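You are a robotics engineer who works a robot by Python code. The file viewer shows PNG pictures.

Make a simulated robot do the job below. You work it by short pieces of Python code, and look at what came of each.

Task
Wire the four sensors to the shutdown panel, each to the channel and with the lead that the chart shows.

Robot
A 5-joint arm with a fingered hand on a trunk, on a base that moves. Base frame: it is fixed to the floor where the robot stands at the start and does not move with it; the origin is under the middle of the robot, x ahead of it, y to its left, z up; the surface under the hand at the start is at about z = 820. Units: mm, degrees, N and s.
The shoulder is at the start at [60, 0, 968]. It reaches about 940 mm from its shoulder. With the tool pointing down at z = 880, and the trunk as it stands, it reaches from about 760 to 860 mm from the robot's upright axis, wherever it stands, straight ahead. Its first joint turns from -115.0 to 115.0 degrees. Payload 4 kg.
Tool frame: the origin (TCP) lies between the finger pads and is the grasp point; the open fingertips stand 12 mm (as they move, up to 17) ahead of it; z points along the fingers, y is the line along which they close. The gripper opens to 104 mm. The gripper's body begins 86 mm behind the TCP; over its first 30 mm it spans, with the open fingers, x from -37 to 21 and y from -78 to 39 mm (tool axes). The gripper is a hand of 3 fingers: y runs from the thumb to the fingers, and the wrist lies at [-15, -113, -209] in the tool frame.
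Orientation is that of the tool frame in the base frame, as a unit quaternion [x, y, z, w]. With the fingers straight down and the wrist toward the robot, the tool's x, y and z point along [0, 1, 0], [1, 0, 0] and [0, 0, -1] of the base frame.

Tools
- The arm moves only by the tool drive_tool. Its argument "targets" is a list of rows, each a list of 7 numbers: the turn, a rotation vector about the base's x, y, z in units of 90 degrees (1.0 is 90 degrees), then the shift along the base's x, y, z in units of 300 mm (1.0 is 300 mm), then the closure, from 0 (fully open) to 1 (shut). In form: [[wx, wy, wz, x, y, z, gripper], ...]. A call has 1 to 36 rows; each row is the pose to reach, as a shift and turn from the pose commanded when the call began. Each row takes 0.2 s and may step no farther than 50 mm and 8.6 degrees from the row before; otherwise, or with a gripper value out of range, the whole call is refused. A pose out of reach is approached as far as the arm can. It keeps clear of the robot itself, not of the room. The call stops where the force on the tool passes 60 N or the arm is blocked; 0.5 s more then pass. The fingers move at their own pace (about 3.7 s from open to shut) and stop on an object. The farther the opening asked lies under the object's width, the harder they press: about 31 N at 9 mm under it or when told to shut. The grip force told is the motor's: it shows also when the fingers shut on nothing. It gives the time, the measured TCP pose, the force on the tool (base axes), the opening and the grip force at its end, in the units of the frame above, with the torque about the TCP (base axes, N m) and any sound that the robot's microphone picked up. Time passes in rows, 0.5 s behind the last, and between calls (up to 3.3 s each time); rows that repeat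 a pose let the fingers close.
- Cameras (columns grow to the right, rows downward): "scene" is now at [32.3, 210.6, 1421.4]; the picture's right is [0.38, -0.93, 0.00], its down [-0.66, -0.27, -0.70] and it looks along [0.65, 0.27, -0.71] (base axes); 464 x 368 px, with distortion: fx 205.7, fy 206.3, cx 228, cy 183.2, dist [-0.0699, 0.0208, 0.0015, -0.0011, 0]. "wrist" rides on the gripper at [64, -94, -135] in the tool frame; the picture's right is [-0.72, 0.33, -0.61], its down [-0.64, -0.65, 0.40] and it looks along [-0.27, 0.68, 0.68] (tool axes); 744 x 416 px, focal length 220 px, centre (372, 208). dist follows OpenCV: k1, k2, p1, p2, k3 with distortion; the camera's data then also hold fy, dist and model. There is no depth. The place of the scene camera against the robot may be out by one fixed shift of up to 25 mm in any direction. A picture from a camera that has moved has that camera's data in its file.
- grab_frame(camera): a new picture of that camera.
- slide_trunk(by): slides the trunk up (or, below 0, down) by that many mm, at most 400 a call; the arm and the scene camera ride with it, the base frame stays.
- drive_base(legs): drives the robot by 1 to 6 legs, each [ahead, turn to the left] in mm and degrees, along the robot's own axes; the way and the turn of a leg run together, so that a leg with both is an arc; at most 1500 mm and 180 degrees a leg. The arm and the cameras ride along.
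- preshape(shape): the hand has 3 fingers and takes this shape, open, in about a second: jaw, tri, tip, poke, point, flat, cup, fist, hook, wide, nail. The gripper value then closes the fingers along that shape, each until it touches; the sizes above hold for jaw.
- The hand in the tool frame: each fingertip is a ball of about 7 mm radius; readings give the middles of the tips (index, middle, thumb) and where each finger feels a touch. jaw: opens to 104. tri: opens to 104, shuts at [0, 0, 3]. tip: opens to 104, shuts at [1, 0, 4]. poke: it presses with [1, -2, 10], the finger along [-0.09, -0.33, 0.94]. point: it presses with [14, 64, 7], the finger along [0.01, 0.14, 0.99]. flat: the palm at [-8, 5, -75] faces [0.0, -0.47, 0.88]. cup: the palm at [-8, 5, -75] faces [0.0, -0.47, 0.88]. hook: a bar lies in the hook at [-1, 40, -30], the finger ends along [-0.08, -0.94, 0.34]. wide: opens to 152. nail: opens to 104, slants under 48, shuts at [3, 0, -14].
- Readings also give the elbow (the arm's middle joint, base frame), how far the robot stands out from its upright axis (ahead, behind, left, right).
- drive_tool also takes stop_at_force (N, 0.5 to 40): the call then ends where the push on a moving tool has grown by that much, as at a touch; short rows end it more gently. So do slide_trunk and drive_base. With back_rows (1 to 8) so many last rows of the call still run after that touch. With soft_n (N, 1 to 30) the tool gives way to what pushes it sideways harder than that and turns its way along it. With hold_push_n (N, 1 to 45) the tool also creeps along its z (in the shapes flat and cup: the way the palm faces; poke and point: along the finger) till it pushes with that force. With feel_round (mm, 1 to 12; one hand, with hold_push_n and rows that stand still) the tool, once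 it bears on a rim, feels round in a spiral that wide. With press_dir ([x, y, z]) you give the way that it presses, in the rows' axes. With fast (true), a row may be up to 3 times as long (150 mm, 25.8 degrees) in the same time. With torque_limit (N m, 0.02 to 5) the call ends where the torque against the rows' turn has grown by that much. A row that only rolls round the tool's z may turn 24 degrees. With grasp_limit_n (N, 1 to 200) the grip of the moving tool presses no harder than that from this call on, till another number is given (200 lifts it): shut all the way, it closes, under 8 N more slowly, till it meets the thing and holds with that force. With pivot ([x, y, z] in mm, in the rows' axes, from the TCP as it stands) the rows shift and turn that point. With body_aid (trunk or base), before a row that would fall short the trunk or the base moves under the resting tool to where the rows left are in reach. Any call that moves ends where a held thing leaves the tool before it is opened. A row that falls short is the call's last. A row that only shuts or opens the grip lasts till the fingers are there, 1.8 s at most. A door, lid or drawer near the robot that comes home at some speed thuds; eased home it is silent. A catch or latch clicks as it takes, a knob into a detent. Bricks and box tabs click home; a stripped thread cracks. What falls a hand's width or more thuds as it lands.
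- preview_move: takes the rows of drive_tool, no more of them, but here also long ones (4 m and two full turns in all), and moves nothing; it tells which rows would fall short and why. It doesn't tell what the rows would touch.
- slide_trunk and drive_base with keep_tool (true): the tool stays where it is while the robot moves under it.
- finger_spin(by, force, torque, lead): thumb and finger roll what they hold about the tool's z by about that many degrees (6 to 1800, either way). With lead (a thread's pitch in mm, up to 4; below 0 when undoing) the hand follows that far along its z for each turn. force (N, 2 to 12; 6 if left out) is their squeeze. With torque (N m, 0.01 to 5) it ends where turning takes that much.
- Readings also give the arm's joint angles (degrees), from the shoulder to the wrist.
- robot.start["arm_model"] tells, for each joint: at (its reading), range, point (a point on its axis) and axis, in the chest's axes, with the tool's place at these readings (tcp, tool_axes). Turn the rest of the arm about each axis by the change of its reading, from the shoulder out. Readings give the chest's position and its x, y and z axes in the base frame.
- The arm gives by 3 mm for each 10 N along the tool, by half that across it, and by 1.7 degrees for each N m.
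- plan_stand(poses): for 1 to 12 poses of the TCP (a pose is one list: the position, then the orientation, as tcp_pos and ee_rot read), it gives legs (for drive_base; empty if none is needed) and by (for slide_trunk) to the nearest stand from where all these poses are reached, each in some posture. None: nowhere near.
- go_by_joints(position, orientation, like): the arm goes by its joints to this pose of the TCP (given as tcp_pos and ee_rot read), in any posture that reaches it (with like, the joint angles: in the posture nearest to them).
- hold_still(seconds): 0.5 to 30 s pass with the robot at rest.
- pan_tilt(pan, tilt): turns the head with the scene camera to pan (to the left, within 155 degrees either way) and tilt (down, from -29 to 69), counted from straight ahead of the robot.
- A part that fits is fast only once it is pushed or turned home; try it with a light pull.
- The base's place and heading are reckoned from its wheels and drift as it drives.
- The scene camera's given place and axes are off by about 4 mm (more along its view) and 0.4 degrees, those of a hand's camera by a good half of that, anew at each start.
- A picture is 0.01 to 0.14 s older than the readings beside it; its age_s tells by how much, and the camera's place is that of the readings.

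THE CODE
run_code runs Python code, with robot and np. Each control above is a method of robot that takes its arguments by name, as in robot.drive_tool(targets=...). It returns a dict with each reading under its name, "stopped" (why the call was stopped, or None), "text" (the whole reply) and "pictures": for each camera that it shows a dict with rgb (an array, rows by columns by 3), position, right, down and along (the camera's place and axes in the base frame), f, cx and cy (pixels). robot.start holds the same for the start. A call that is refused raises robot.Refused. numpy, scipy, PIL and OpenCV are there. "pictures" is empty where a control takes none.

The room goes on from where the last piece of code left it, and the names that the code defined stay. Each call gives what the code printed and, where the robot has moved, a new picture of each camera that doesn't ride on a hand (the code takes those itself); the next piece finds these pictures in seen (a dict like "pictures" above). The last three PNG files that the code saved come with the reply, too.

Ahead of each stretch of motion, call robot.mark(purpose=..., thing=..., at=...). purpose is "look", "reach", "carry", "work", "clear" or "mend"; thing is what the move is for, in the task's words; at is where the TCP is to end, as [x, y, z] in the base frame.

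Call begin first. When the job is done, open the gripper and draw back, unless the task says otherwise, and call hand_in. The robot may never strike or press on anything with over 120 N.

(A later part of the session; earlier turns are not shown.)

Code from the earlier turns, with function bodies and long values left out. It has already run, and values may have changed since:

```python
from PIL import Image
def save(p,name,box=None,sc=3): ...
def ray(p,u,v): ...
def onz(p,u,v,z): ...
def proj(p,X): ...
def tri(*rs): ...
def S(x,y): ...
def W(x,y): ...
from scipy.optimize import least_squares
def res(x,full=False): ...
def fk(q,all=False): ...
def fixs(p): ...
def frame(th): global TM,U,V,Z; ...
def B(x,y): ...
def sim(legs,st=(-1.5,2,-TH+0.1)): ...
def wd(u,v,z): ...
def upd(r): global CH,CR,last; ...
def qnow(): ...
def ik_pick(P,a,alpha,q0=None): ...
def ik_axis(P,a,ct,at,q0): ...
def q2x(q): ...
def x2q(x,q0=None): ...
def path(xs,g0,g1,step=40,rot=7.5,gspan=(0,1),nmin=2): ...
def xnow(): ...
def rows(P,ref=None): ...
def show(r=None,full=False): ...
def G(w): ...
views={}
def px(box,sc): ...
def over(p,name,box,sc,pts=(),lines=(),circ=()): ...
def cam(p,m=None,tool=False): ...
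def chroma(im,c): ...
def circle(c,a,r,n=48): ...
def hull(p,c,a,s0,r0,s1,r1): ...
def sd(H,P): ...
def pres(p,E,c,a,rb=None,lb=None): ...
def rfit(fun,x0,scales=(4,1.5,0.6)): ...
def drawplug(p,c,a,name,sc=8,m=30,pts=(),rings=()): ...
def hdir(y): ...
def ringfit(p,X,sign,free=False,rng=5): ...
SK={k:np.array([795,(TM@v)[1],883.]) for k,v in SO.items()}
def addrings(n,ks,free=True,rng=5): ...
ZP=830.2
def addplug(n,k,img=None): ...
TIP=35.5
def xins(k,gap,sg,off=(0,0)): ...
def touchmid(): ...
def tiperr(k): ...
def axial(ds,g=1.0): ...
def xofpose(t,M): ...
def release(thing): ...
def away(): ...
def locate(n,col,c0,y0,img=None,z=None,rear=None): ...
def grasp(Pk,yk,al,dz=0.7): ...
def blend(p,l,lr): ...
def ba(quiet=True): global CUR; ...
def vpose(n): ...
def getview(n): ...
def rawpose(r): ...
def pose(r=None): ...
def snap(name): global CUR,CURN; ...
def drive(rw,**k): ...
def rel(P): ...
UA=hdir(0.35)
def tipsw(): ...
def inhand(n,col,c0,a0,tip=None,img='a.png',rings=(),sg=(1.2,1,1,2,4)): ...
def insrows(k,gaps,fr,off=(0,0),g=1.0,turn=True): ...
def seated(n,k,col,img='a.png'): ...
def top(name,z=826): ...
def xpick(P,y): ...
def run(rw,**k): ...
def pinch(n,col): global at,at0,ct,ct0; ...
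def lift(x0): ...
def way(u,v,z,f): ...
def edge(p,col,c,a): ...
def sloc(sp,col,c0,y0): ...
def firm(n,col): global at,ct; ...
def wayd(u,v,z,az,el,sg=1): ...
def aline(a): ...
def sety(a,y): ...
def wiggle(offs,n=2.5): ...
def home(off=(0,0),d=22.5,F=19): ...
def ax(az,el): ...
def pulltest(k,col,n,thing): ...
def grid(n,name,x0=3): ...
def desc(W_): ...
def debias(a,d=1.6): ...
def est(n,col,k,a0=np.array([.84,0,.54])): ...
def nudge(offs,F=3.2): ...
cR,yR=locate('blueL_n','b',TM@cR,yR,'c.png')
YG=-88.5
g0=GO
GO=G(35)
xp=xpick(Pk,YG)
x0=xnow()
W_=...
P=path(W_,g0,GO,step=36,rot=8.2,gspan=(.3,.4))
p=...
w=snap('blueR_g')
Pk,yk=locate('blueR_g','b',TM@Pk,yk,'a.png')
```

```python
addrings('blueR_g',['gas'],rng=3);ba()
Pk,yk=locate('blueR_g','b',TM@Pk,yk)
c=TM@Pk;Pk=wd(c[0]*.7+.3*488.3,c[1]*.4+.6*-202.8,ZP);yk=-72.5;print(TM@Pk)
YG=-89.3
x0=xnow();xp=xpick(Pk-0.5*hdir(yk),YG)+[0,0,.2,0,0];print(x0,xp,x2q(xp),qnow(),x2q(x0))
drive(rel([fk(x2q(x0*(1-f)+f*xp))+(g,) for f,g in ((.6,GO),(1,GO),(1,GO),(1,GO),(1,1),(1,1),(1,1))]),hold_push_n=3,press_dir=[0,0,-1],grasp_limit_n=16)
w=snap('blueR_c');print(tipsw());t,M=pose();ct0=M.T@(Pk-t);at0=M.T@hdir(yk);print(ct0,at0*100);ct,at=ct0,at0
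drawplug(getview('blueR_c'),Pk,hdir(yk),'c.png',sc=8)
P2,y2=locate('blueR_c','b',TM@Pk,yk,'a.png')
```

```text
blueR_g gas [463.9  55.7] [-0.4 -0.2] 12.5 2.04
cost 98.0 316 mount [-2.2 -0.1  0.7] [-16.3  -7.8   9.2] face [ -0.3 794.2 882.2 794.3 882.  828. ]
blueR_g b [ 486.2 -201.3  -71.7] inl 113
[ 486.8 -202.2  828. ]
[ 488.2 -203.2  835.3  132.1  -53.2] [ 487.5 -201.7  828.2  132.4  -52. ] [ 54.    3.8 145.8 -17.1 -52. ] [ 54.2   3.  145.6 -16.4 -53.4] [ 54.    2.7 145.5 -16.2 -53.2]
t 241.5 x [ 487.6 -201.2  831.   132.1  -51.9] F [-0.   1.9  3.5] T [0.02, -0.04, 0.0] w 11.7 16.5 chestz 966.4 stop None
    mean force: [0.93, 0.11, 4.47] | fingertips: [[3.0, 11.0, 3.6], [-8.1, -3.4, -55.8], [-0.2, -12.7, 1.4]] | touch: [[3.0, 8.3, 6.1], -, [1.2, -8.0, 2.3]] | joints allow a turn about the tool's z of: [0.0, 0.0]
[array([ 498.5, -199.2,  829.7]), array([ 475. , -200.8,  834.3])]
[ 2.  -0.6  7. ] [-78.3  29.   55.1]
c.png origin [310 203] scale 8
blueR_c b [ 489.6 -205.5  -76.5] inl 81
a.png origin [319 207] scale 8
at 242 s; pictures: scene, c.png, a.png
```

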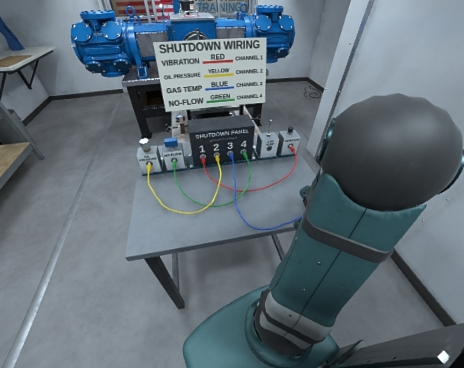

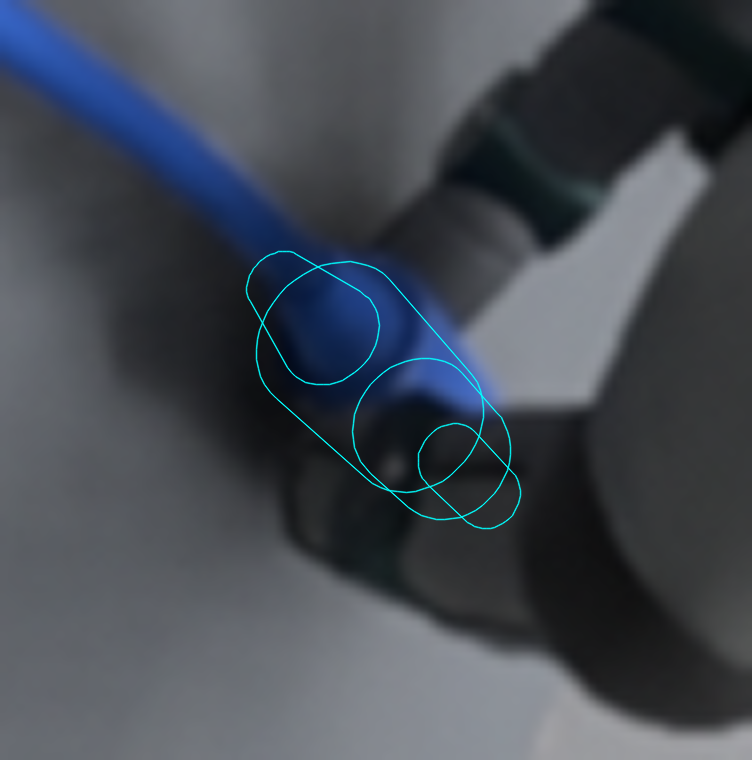

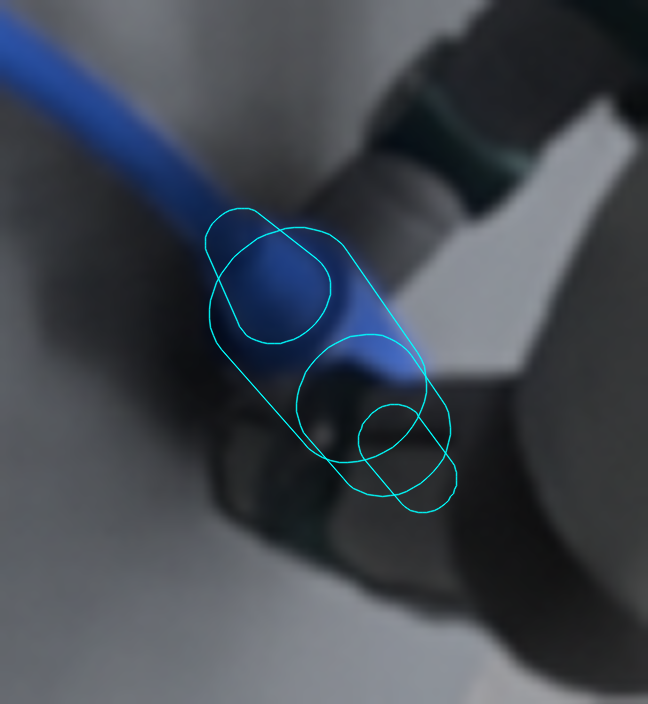

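```python
c1,a1=inhand('blueR_c','b',ct0,at0,sg=(1.5,1,1.5,1.5,2),img='c.png')
firm('blueR_f','b')
t,M=pose();print(TM@(t+M@ct),TM@M@at*57.3,TM@(t+M@touchmid()),aline(at))
for n in ('yelR_f','g2_f','greenR_c','redR_c2','redR_c','blueR_f'): print(n,views[n]['tips'])
ims=[Image.fromarray((255*(views[n]['rgb'][215:285,325:395]/255.)**.6).astype(np.uint8)).resize((490,490),Image.BICUBIC) for n in ['yelR_f','g2_f','blueR_f']]
Image.fromarray(np.hstack(ims)).save('b.png')
```

```text
inhand [ 0.3  0.7 -2.3 -1.2  0.2 -0.5] c [2.3 0.1 4.8] a [-78.9  27.   55.2] 94
c.png origin [312 201] scale 8
t 242.4 x [ 487.  -201.7  829.3  132.3  -52.1] F [-0.1 -0.2  0.3] T [0.03, -0.04, 0.02] w 9.6 14.4 chestz 966.5 stop None
    mean force: [0.11, 0.5, 0.85] | fingertips: [[1.3, 10.6, 3.7], [-9.3, -2.2, -59.6], [2.5, -13.5, 3.4]] | touch: [[0.4, 6.6, 3.9], -, [3.3, -7.2, 2.2]] | joints allow a turn about the tool's z of: [0.0, 0.0]
[array([ 497.5, -201.1,  828.9]), array([ 473.4, -200.3,  829.4])]
inhand [-0.9  0.5 -2.1 -0.6 -1.5 -0.4] c [ 1.1 -0.1  4.9] a [-77.   28.   57.3] 23
a.png origin [313 203] scale 8
[ 486.8 -202.1  828.4] [ 16.7 -54.8  -1.5] [ 486.7 -200.4  829.5] -0.04548683499497513
yelR_f [[0.8, 9.5, 3.4], [-8.2, -2.0, -58.7], [-0.1, -13.3, 1.1]]
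g2_f [[1.1, 12.0, 4.1], [-9.3, -1.9, -57.9], [0.1, -10.9, 2.8]]
greenR_c [[0.5, 9.7, 4.9], [-9.2, -2.6, -53.8], [0.3, -13.0, 2.6]]
redR_c2 [[-0.4, 13.3, 5.7], [-8.3, -4.2, -47.2], [0.4, -13.4, 4.1]]
redR_c [[1.1, 10.9, 3.8], [-7.9, -2.7, -52.0], [0.3, -11.9, 2.8]]
blueR_f [[1.3, 10.6, 3.7], [-9.3, -2.2, -59.6], [2.5, -13.5, 3.4]]
at 242 s; pictures: scene, c.png, a.png, b.png
```

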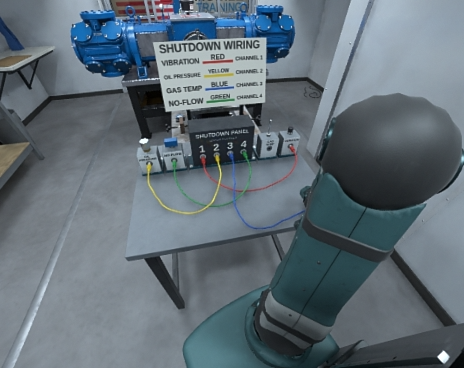

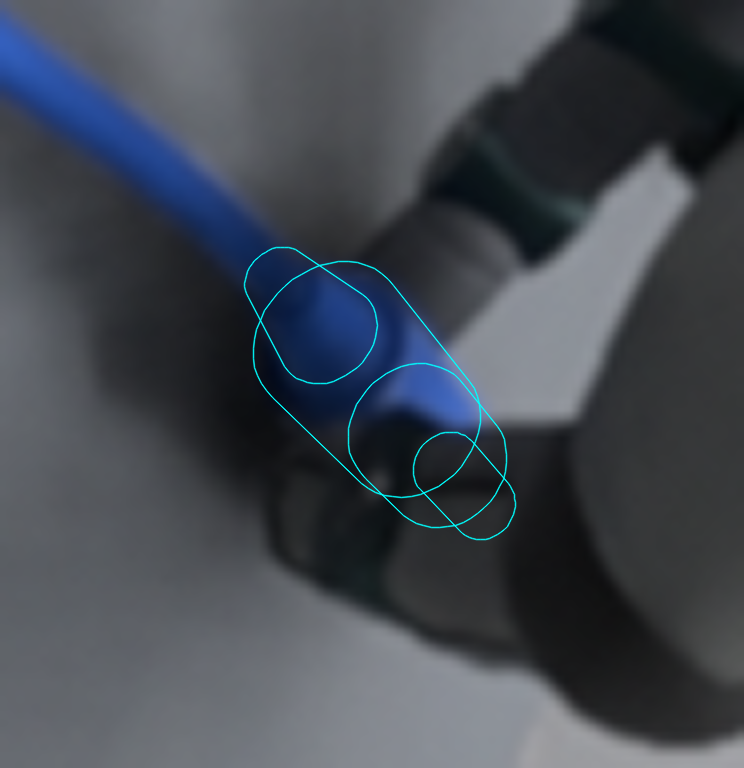

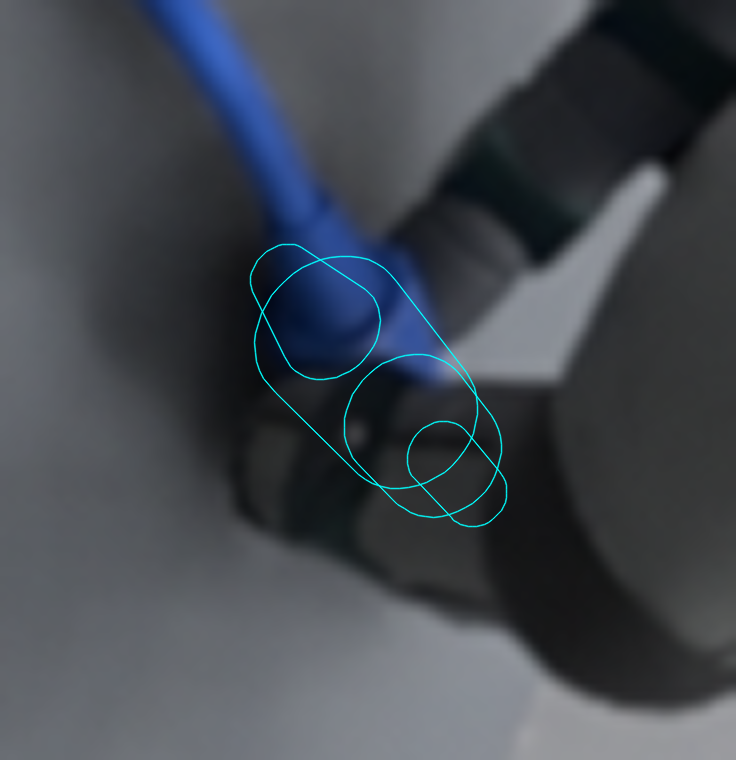

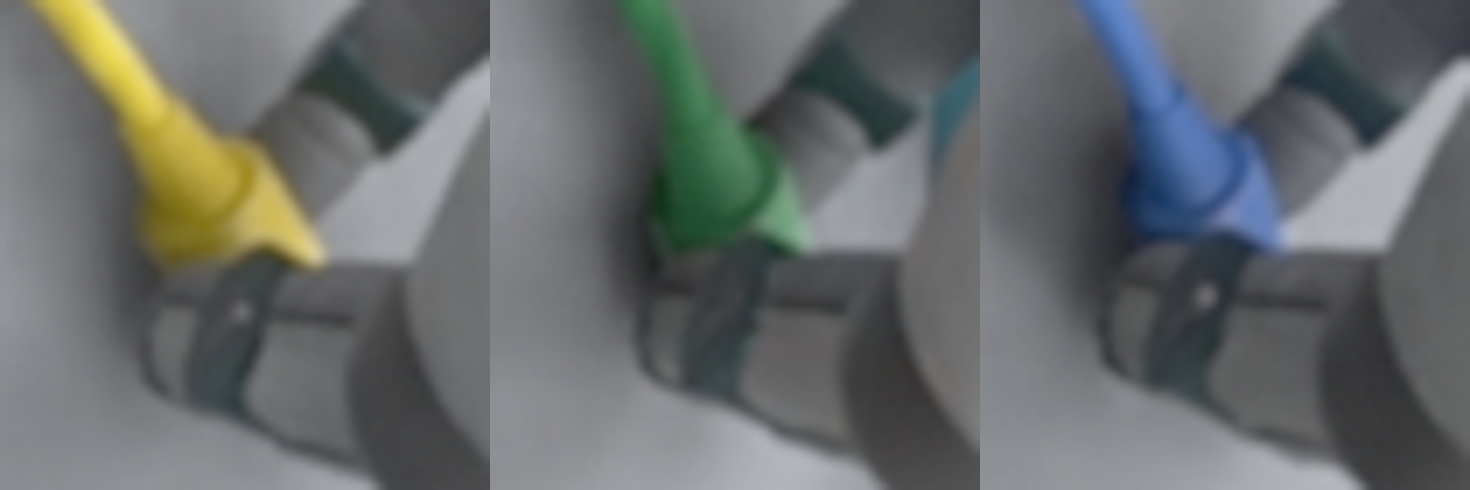

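```python
P2,y2=locate('blueR_f','b',(485.5,-202),-90,'c.png')
t,M=pose();print(M.T@(P2-t),M.T@hdir(y2)*100)
ct,at=inhand('blueR_f','b',np.array([1,-1.2,4.]),sety(at0,-.02),sg=(1.5,1,1,4,1))
ct,at=inhand('blueR_f','b',ct,at,sg=(1.5,1,1,3,.5))
print(TM@(t+M@ct),TM@M@at*57.3)
x0=xnow();xi=xins('gas',15,-1,(.6,.9));print(x0,xi,(TM@fk(x2q(xi))[1]*100).T)
W_=[x0+[0,0,13,0,0],x0+[6,-2,45,3,0],way(540,-195,925,.3)+[0,0,0,5,0],way(620,-160,935,.75)+[0,0,0,2,0],way(685,-126,910,1),xi+[-25,0,3,0,0],xi]
desc(W_)
```

```text
blueR_f b [ 487.3 -202.6  -89.2] inl 87
c.png origin [320 201] scale 8
[0.9 0.4 5.6] [-81.1   0.3  58.5]
inhand [ 0.8  0.4 -0.2 -0.7  0.7 -0.2] c [ 1.8 -0.8  3.8] a [-82.4  -3.3  56.6] 102
a.png origin [315 195] scale 8
inhand [ 0.1  0.  -0.1 -0.1  0.1 -0.3] c [ 1.9 -0.8  3.7] a [-82.5  -3.6  56.4] 99
a.png origin [314 195] scale 8
[ 486.1 -200.8  829. ] [ -1.3 -57.3   1.5]
[ 487.  -201.7  829.3  132.3  -52.1] [ 745.7 -123.3  882.4  153.5 -131.6] [[-82.2 -46.1 -33.4]
 [ -3.9  63.1 -77.5]
 [ 56.8 -62.4 -53.7]]
[ 487.  -201.7  842.3  132.3  -52.1] [ 54.    1.2 145.4 -14.4 -52.1] az -91.0 el 1.0
[ 493.  -203.7  874.3  135.3  -52.1] [ 53.7  -2.7 140.7  -2.7 -52.1] az -91.0 el -0.0
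[ 540.  -195.   925.   143.6  -76. ] [ 47.7  -1.6 127.   18.2 -76. ] az -66.0 el 4.0
[ 620.  -160.   935.   150.2 -111.7] [  38.6    5.8  116.5   27.9 -111.7] az -25.0 el 4.0
[ 685.  -126.   910.   153.5 -131.6] [  33.    14.6  109.5   29.4 -131.6] az -2.0 el -0.0
[ 720.7 -123.3  885.4  153.5 -131.6] [  31.7   21.4  104.1   28.  -131.6] az -0.0 el -0.0
[ 745.7 -123.3  882.4  153.5 -131.6] [  31.1   25.1   99.    29.4 -131.6] az 0.0 el -0.0
at 242 s; pictures: c.png, a.png
```

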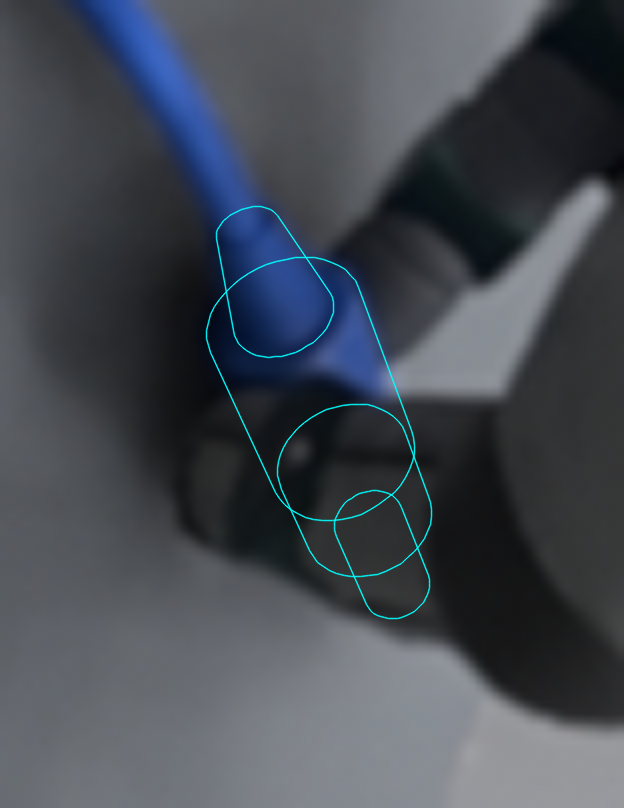

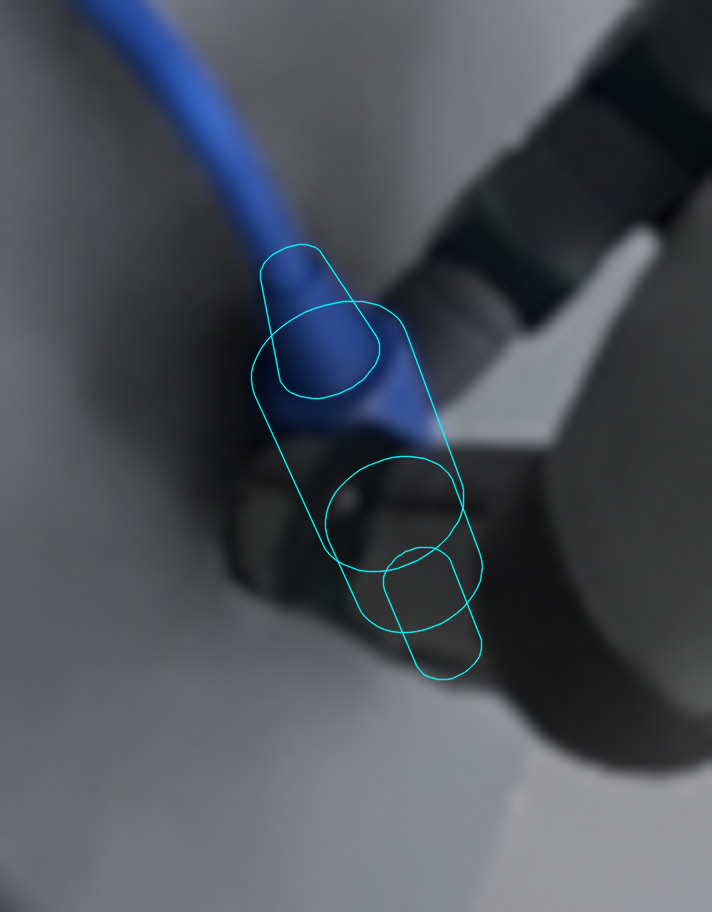

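```python
robot.mark(purpose='carry',thing='blue lead plug to the gas temp sensor',at=list(fk(x2q(xi))[0]))
r=run(rel(lift(x0)+path(W_,1,1,step=25,rot=6.5)))
w=snap('blueR_i');save(w,'b.png',None,2);sp=top('c.png')
print(aline(at))
ct1,at1=inhand('blueR_i','b',ct,sety(at,aline(at)),rings=['gas'],sg=(1,1,1,1,7))
```

```text
t 247.5 x [ 746.9 -122.9  881.5  153.4 -131.2] F [-0.4  0.1 -0.5] T [0.02, -0.02, 0.0] w 10.6 14.4 chestz 966.5 stop None
    fingertips: [[1.3, 10.6, 3.7], [-7.7, -1.9, -59.5], [1.5, -13.6, 2.4]] | touch: [[0.5, 6.6, 3.3], -, [1.9, -8.2, 2.6]] | joints allow a turn about the tool's z of: [0.0, 0.0]
-0.03711525998786016
inhand [-1.4 -1.2  0.4 -0.2  5.9 -0.2] c [ 0.5 -2.   4.1] a [-87.8  -4.1  47.6] 108
a.png origin [313 197] scale 8
tip-socket [-12.6   3.2   3.7] axis [57.   4.4  4.1]
at 248 s; pictures: scene, b.png, c.png, a.png
```

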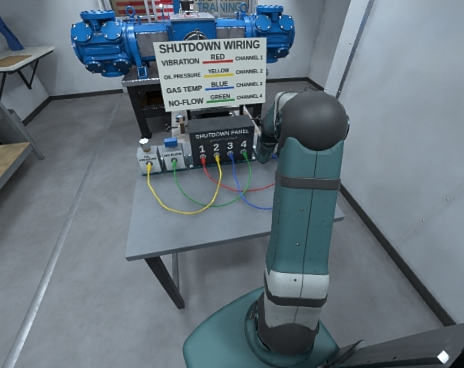

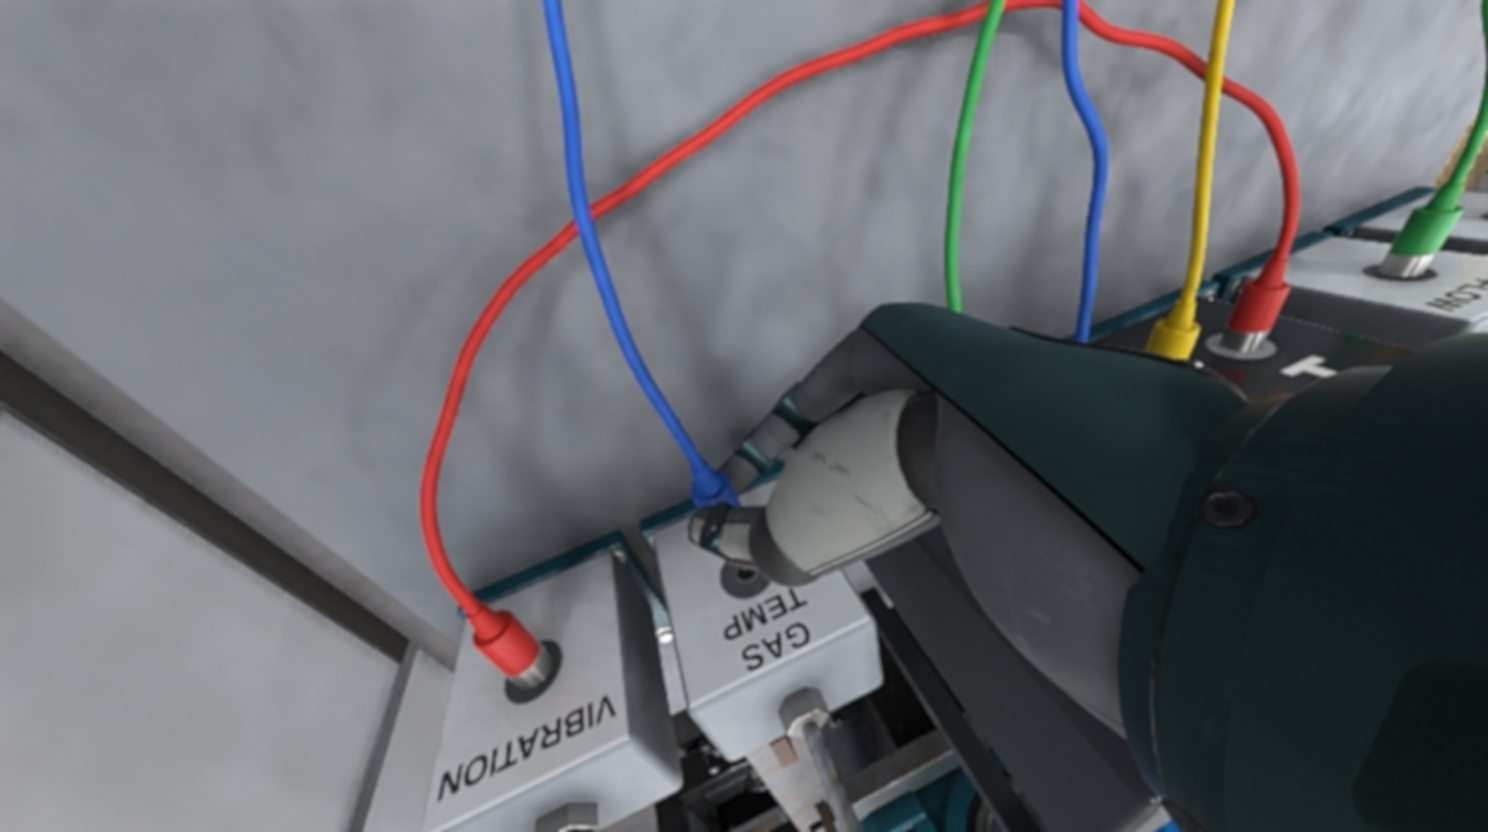

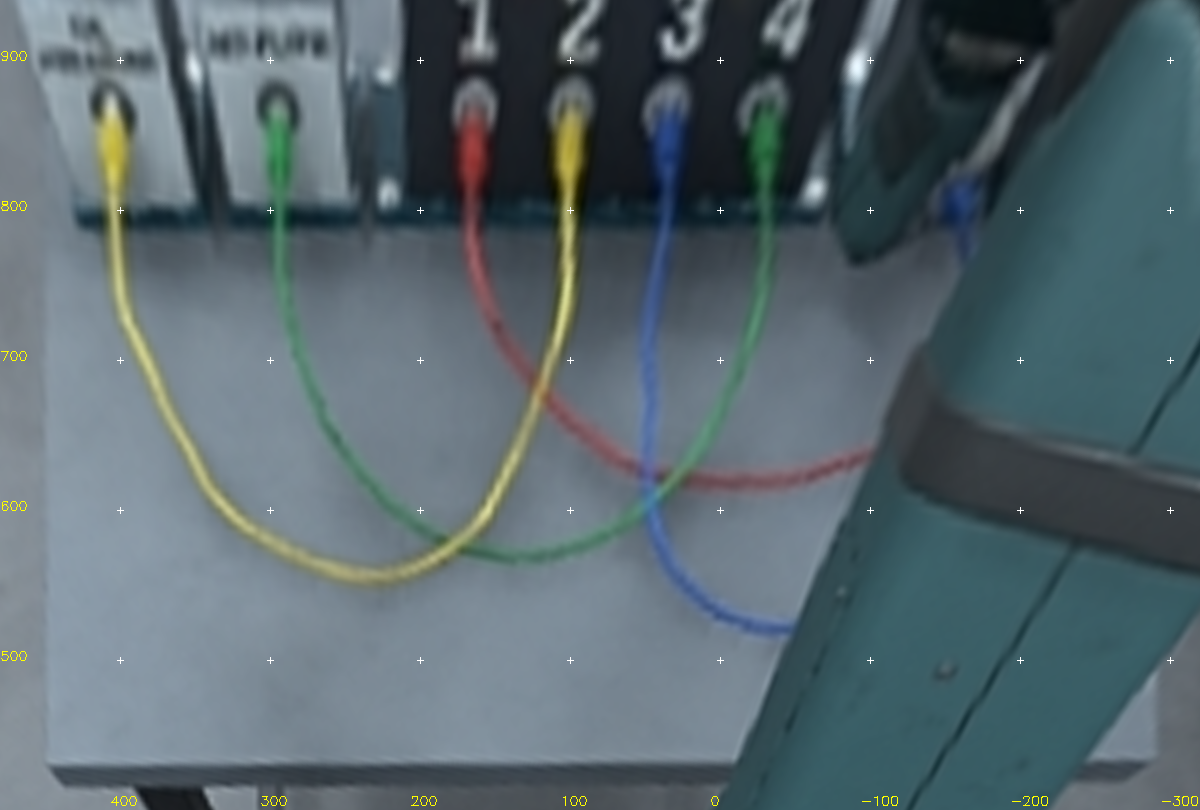

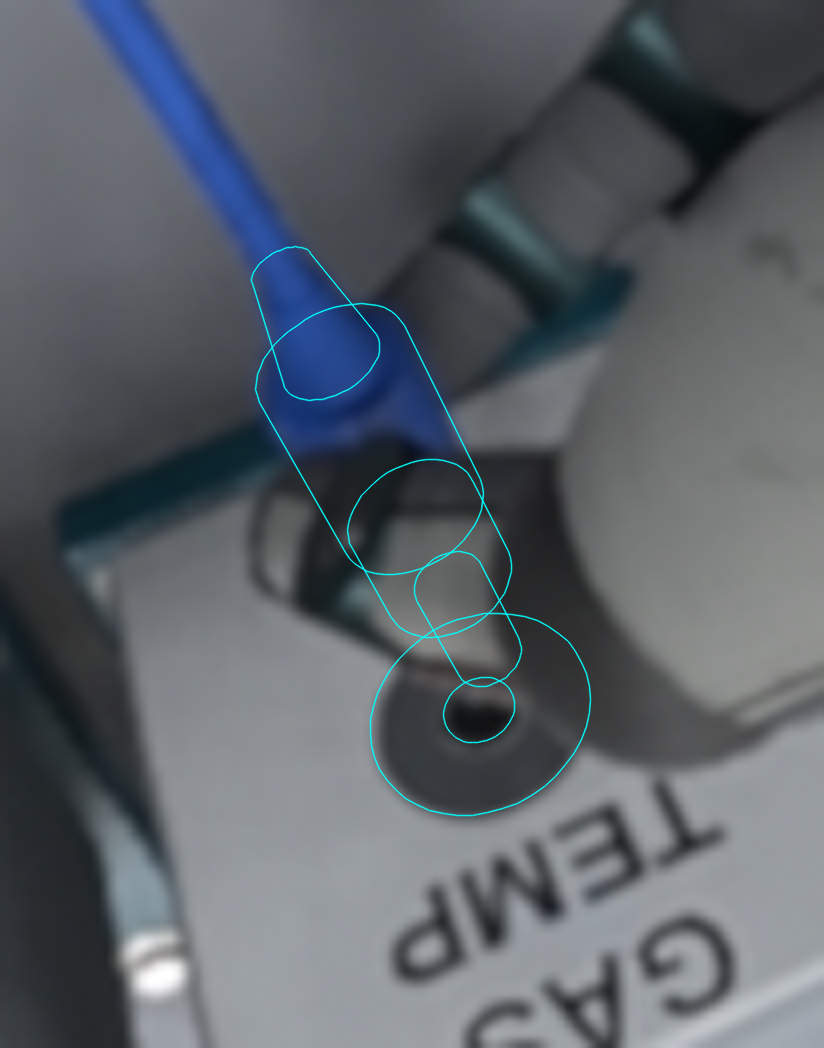

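```python
n='blueR_i'
print(proj(getview(n),wd(*SK['gas'])))
addrings(n,['gas'],free=False,rng=2);ba()
ct1,at1=inhand(n,'b',ct1,sety(at1,aline(at1)),rings=['gas'],sg=(1,1,1,1,7))
p=cam(views[n],tool=True);print(proj(p,ct1+TIP*at1),proj(p,ct1+TIP*debias(at1)))
im=np.mean([robot.grab_frame(camera='wrist')['pictures']['wrist']['rgb'] for i in range(8)],0)
c=np.clip((im[265:305,353:393]-15)*2.0,0,255).astype(np.uint8)
Image.fromarray(c).resize((800,800),Image.BICUBIC).save('b.png')
```

```text
[[372.4 285.2]]
blueR_i gas [372.7 286.3] [0.3 1.1] 12.7 0.97
cost 99.9 318 mount [-2.2 -0.1  0.6] [-16.   -8.    9.1] face [ -0.3 794.2 882.2 794.3 882.  828. ]
inhand [-0.3 -0.1  0.2 -0.  -0.7 -0.1] c [ 0.2 -2.1  4.3] a [-87.3  -3.4  48.7] 110
a.png origin [314 197] scale 8
tip-socket [-12.6   3.    2.8] axis [57.1  4.2  3.3]
[[373.4 278.9]] [[372.4 278.7]]
at 248 s; pictures: a.png, b.png
```

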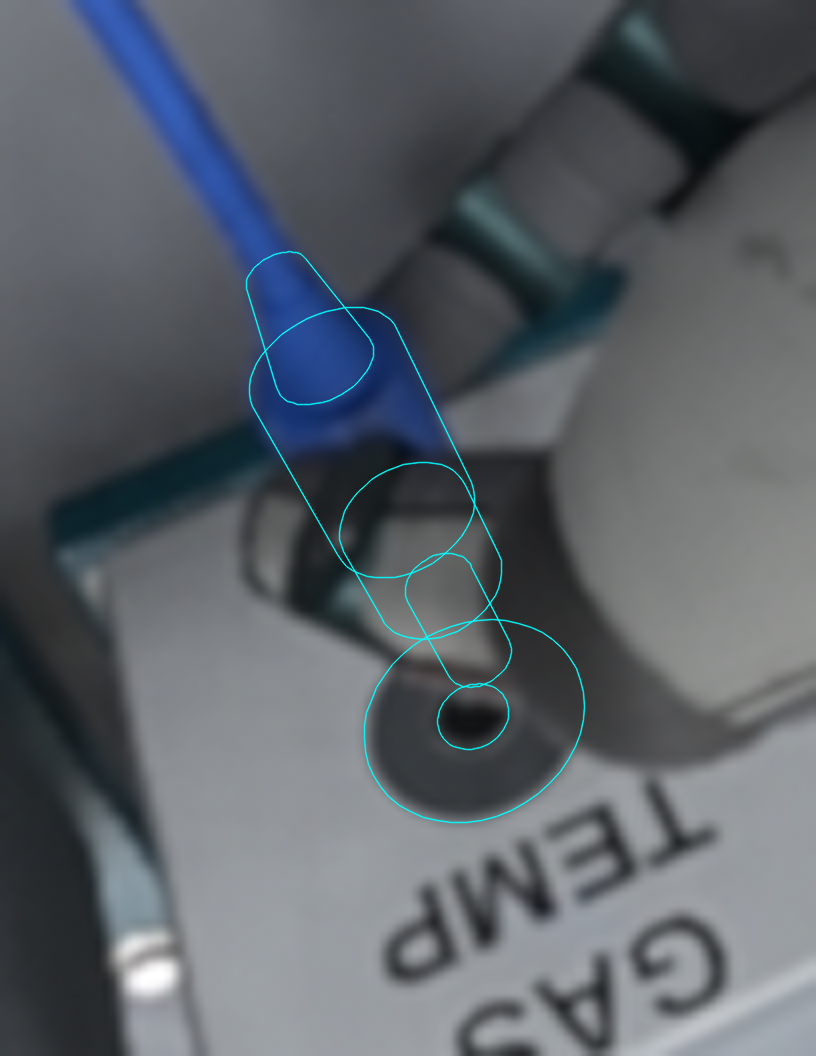

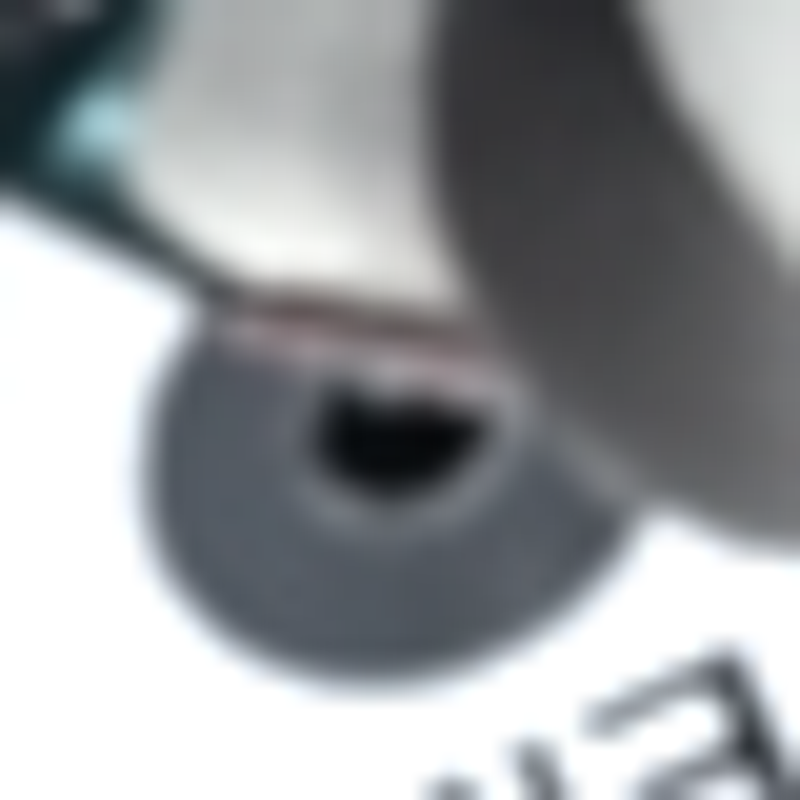

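```python
ct,at=ct1,debias(at1)
robot.mark(purpose='work',thing='blue plug into the gas temp sensor',at=list(wd(*SK['gas'])-24*UA))
r=drive(insrows('gas',[10.5,7,4.5],[.45,.8,.9],off=(.6,.6)))
n='blueR_j';w=snap(n)
ct1,at1=inhand(n,'b',ct1,sety(at1,aline(at1)),rings=['gas'],sg=(1,1,1,1,5));print(tiperr('gas'))
def zoom(name):
    im=np.mean([robot.grab_frame(camera='wrist')['pictures']['wrist']['rgb'] for i in range(8)],0)
    Image.fromarray(np.clip((im[265:305,353:393]-15)*1.7,0,255).astype(np.uint8)).resize((800,800),Image.BICUBIC).save(name)
zoom('b.png');print(proj(getview(n),wd(*SK['gas'])))
```

```text
t 248.5 x [ 753.9 -123.1  882.3  155.9 -128.7] F [-0.   0.2  0.2] T [0.02, -0.03, 0.02] w 10.6 14.3 chestz 966.5 stop None
    fingertips: [[1.3, 10.6, 3.7], [-7.7, -1.9, -59.5], [1.5, -13.6, 2.4]] | touch: [[0.1, 7.0, 3.5], -, [1.0, -8.6, 2.2]] | joints allow a turn about the tool's z of: [0.0, 0.0]
inhand [ 0.1 -0.  -0.1 -0.1  0.1 -0.1] c [ 0.3 -2.1  4.2] a [-87.4  -3.6  48.5] 112
a.png origin [314 197] scale 8
tip-socket [-5.3  1.3  3. ] axis [57.2  2.1  1.5]
[-5.1  0.5  2.2]
[[372.7 280.7]]
at 249 s; pictures: scene, a.png, b.png
```

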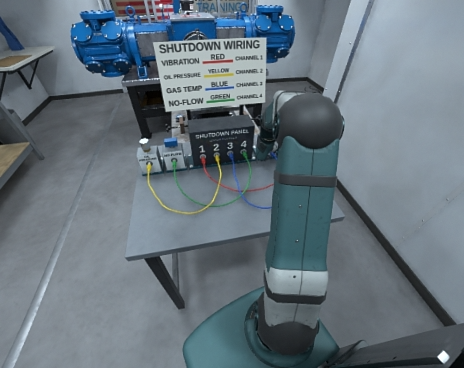

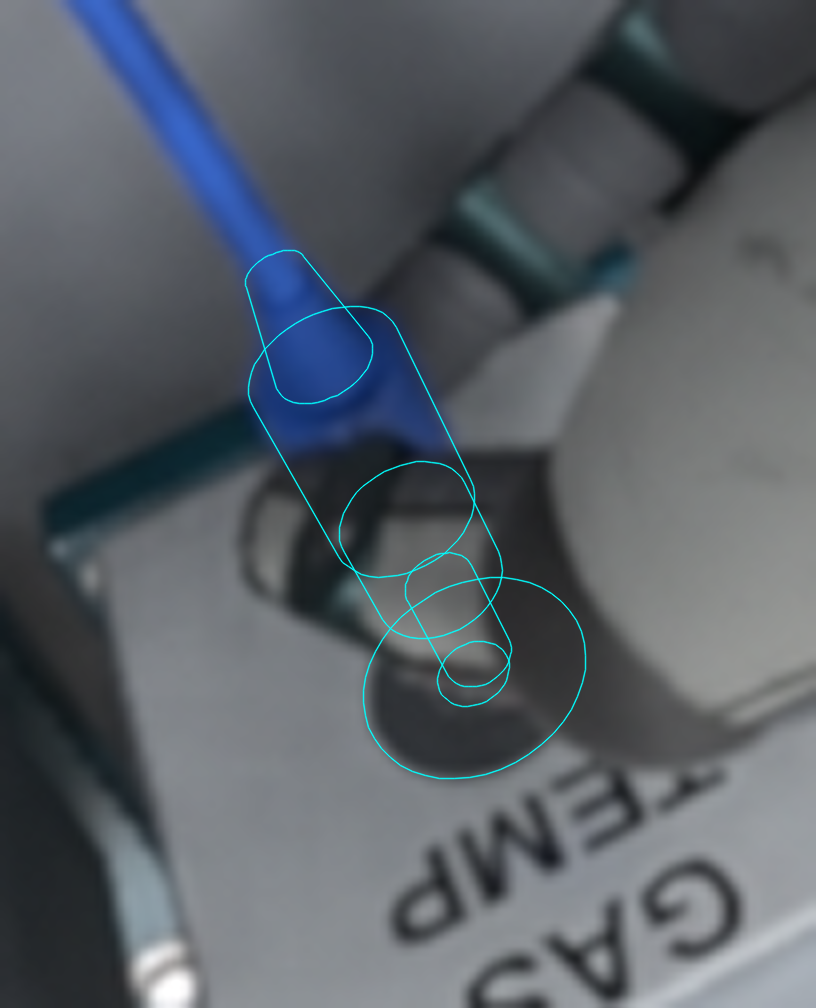

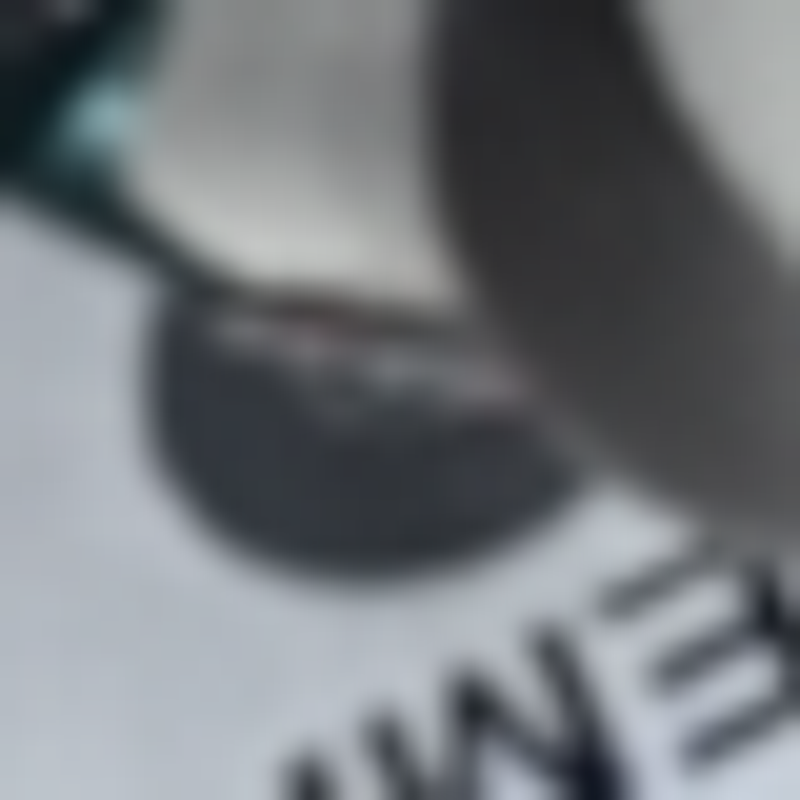

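```python
p=getview('blueR_j')
for gp in (5,4):
    f=least_squares(lambda x:proj(p,wd(*SK['gas'])-gp*UA+x[0]*V+x[1]*Z)[0]+[.3,.1]-[372.7,279.8],[0,0]);print(gp,f.x)
r=home((-.2,-2.1),d=12,F=3.5)
n='blueR_k';w=snap(n);print(tiperr('gas'))
ct2,at2=inhand(n,'b',ct1,sety(at1,aline(at1)),rings=['gas'],sg=(1,1,1,1,5))
```

```text
5 [0.2 3. ]
4 [0.2 2.2]
t 250.3 x [ 759.7 -124.   879.6  156.  -128.6] F [-2.1 -0.   0. ] T [0.01, 0.0, -0.01] w 8.7 21.1 chestz 966.5 stop stopped in row 6: the force on the tool changed by as much as was asked; the commanded pose now lies on the row's line, as far along as the tool got
    fingertips: [[1.3, 10.6, 3.7], [-7.7, -1.9, -59.5], [1.4, -11.5, 2.9]] | touch: [[-0.6, 7.7, 3.0], -, [0.7, -8.3, 2.7]] | joints allow a turn about the tool's z of: [0.0, 0.0] | stopped in row 6: the force on the tool changed by as much as was asked; the commanded pose now lies on the row's line, as far along as the tool got
[ 0.7 -0.3 -0.6]
inhand [ 0.3  0.3 -0.2 -0.1  0.2 -0.1] c [ 0.6 -1.9  4. ] a [-87.6  -2.3  48.2] 108
a.png origin [313 197] scale 8
tip-socket [ 0.1  1.  -0.2] axis [57.2  2.7  1.1]
at 250 s; pictures: scene, a.png
```

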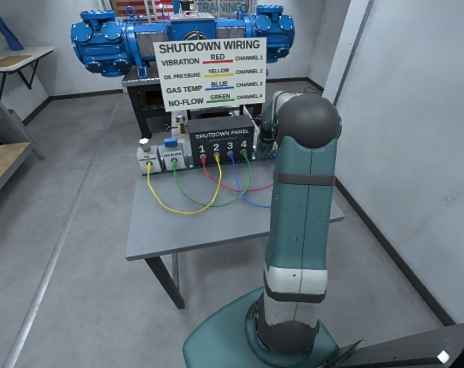

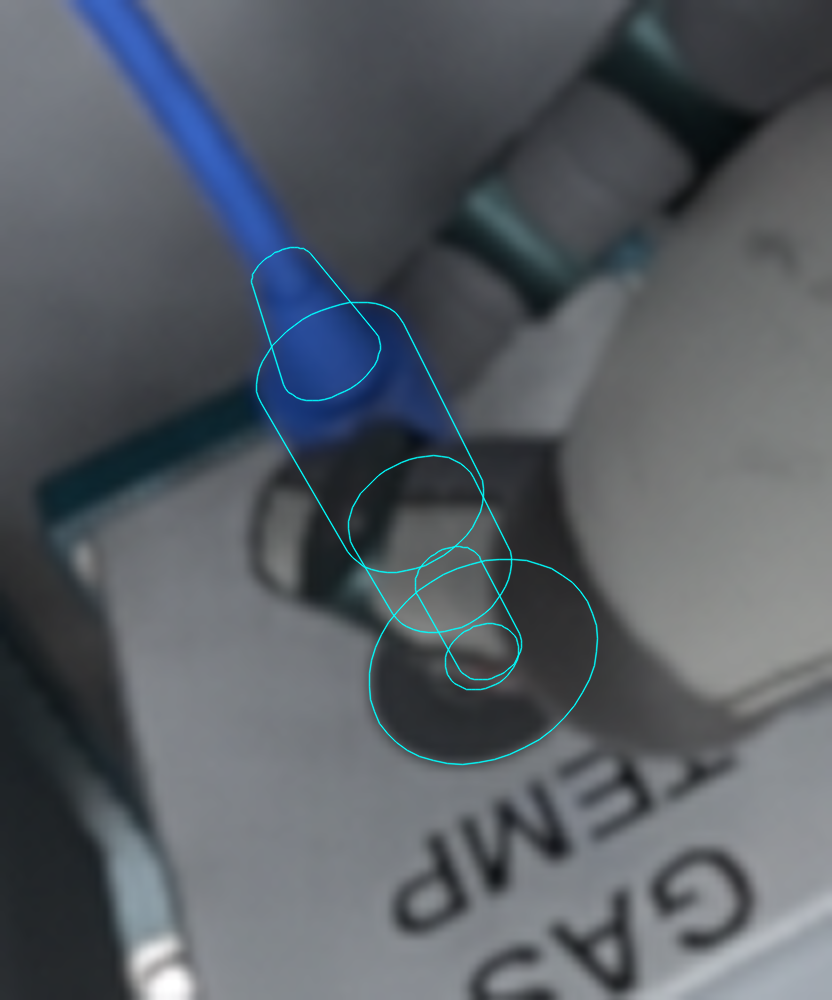

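```python
zoom('b.png');p=cam(views['blueR_k'],tool=True);print(proj(p,ct2+TIP*debias(at2)),proj(getview('blueR_k'),wd(*SK['gas'])))
print(ringfit(getview('blueR_k'),wd(*SK['gas']),-1,False,2))
```

```text
[[372.8 277.8]] [[372.7 278.5]]
(array([372.3, 279.5]), array([-0.4,  1. ,  0.2]), np.float64(0.6914091006984574))
at 250 s; pictures: b.png
```

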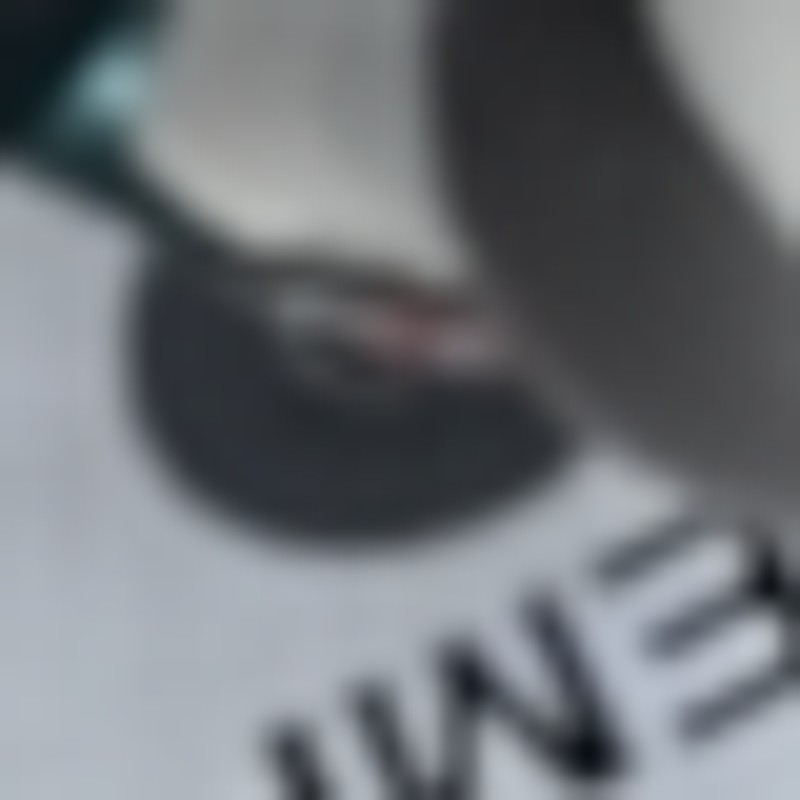

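```python
p=getview('blueR_k');s=wd(*SK['gas']);print([proj(p,s+d)[0]-proj(p,s)[0] for d in (10*U,10*V,10*Z)])
ct,at=ct2,debias(at2)
r=nudge([(-1.0,-.6,.6),(-.8,-1.2,1.3),(0.5,-1.2,1.3),(2,-1.2,1.3),(3.5,-1.2,1.3),(5,-1.1,1.3),(6,-1.0,1.3)],F=4)
n='blueR_l';w=snap(n);print(tiperr('gas'))
ct2,at2=inhand(n,'b',ct2,sety(at2,aline(at2)),rings=['gas'],sg=(1,1,1,1,5));zoom('b.png')
```

```text
[array([3.1, 6.7]), array([10.2, -5.2]), array([4. , 8.7])]
t 251.8 x [ 758.8 -123.7  881.1  156.  -128.6] F [-2.9  0.3 -0.4] T [-0.01, 0.03, 0.0] w 10.4 20.1 chestz 966.5 stop stopped in row 5: the force on the tool changed by as much as was asked; the commanded pose now lies on the row's line, as far along as the tool got
    fingertips: [[1.3, 10.6, 3.7], [-8.2, -3.3, -58.3], [-0.2, -13.1, 1.9]] | touch: [[0.2, 6.4, 4.0], -, [0.7, -8.1, 1.7]] | joints allow a turn about the tool's z of: [0.0, 0.0] | stopped in row 5: the force on the tool changed by as much as was asked; the commanded pose now lies on the row's line, as far along as the tool got
[-0.8  0.6  0.6]
inhand [ 0.2  0.2 -0.3 -0.4 -0.9 -0.2] c [ 0.8 -1.7  3.7] a [-86.8   1.1  49.6] 107
a.png origin [314 197] scale 8
tip-socket [-1.1  1.9 -0. ] axis [57.2  3.3 -1.1]
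at 252 s; pictures: scene, a.png, b.png
```

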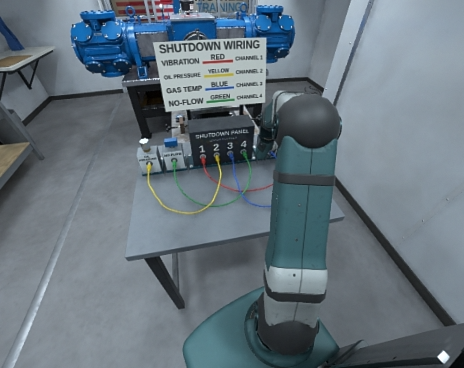

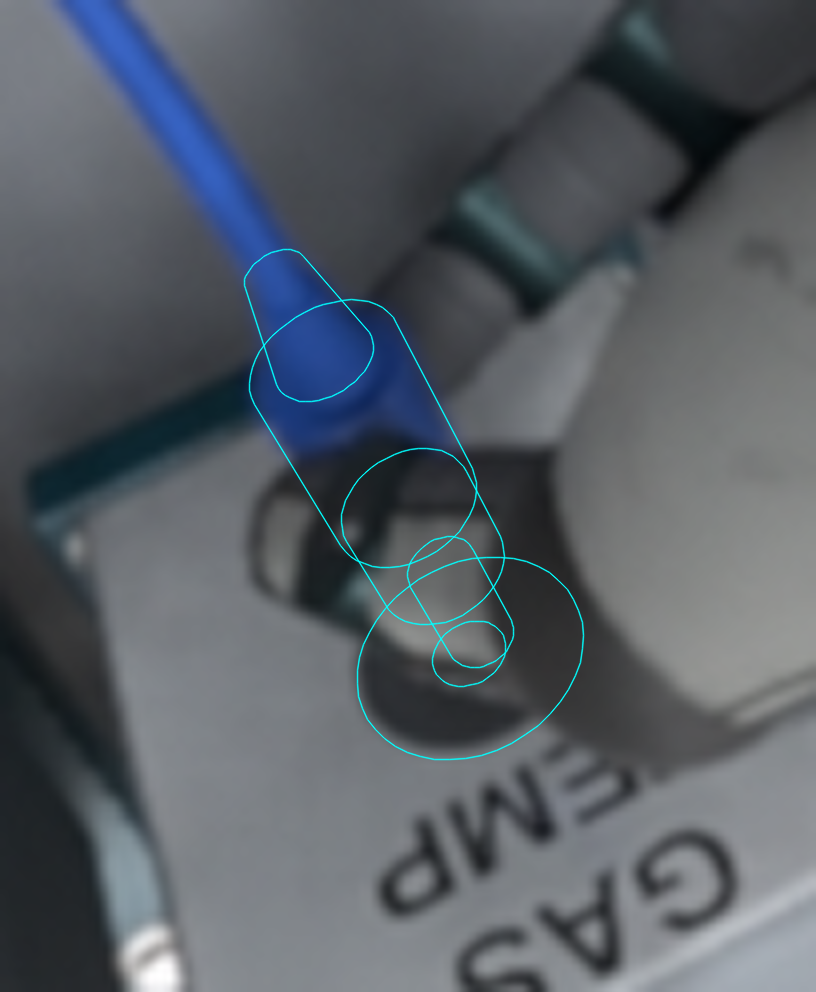

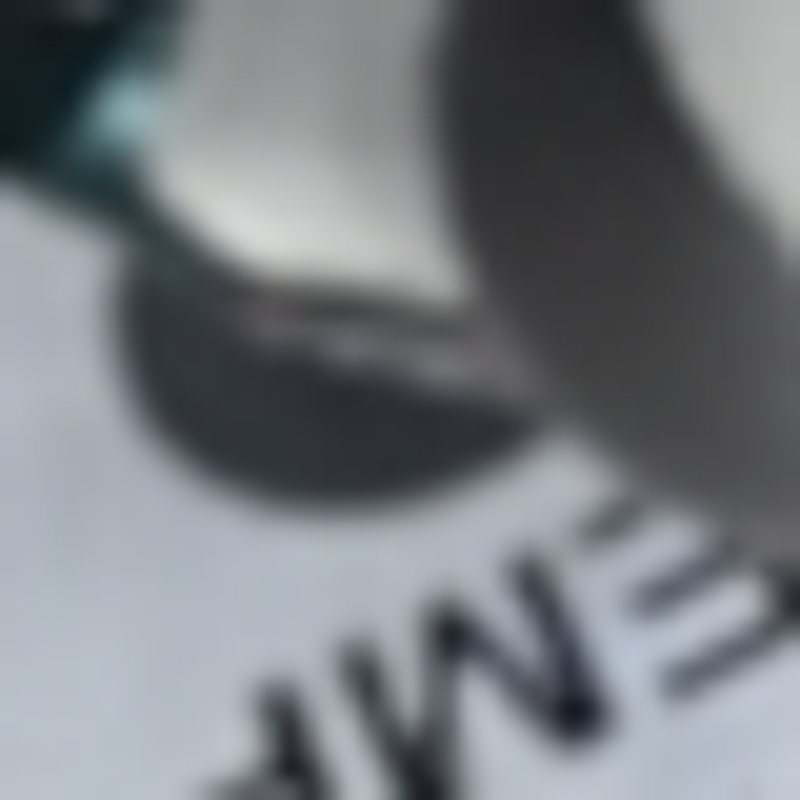

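```python
r=wiggle([(-.6,-.6,-.3),(-.6,-1.2,-.6),(-.6,-1.7,-.8),(-.6,-2.1,-.9),(-.6,-2.1,-.9),(-.6,-2.1,-.9)],n=2.2)
n='blueR_m';w=snap(n);print(tiperr('gas'))
ct2,at2=inhand(n,'b',ct2,sety(at2,aline(at2)),rings=['gas'],sg=(1,1,1,1,5));zoom('b.png')
```

```text
t 253.5 x [ 759.8 -127.6  880.5  156.  -129. ] F [-2.2 -0.1 -0.6] T [-0.02, 0.0, -0.01] w 8.3 14.6 chestz 966.5 stop None
    mean force: [-1.81, -0.41, 0.07] | fingertips: [[1.3, 10.6, 3.7], [-8.3, -2.4, -58.7], [1.1, -12.5, 2.6]] | touch: [[-0.1, 6.6, 3.9], -, [0.6, -7.7, 2.0]] | joints allow a turn about the tool's z of: [0.0, 0.0]
[ 0.2 -3.3  0.1]
inhand [ 0.   0.  -0.  -0.1  1.8 -0.1] c [ 0.8 -1.7  3.6] a [-88.4  -1.9  46.8] 109
a.png origin [313 197] scale 8
tip-socket [-0.2 -1.8  1. ] axis [57.2  3.6  1.4]
at 254 s; pictures: scene, a.png, b.png
```

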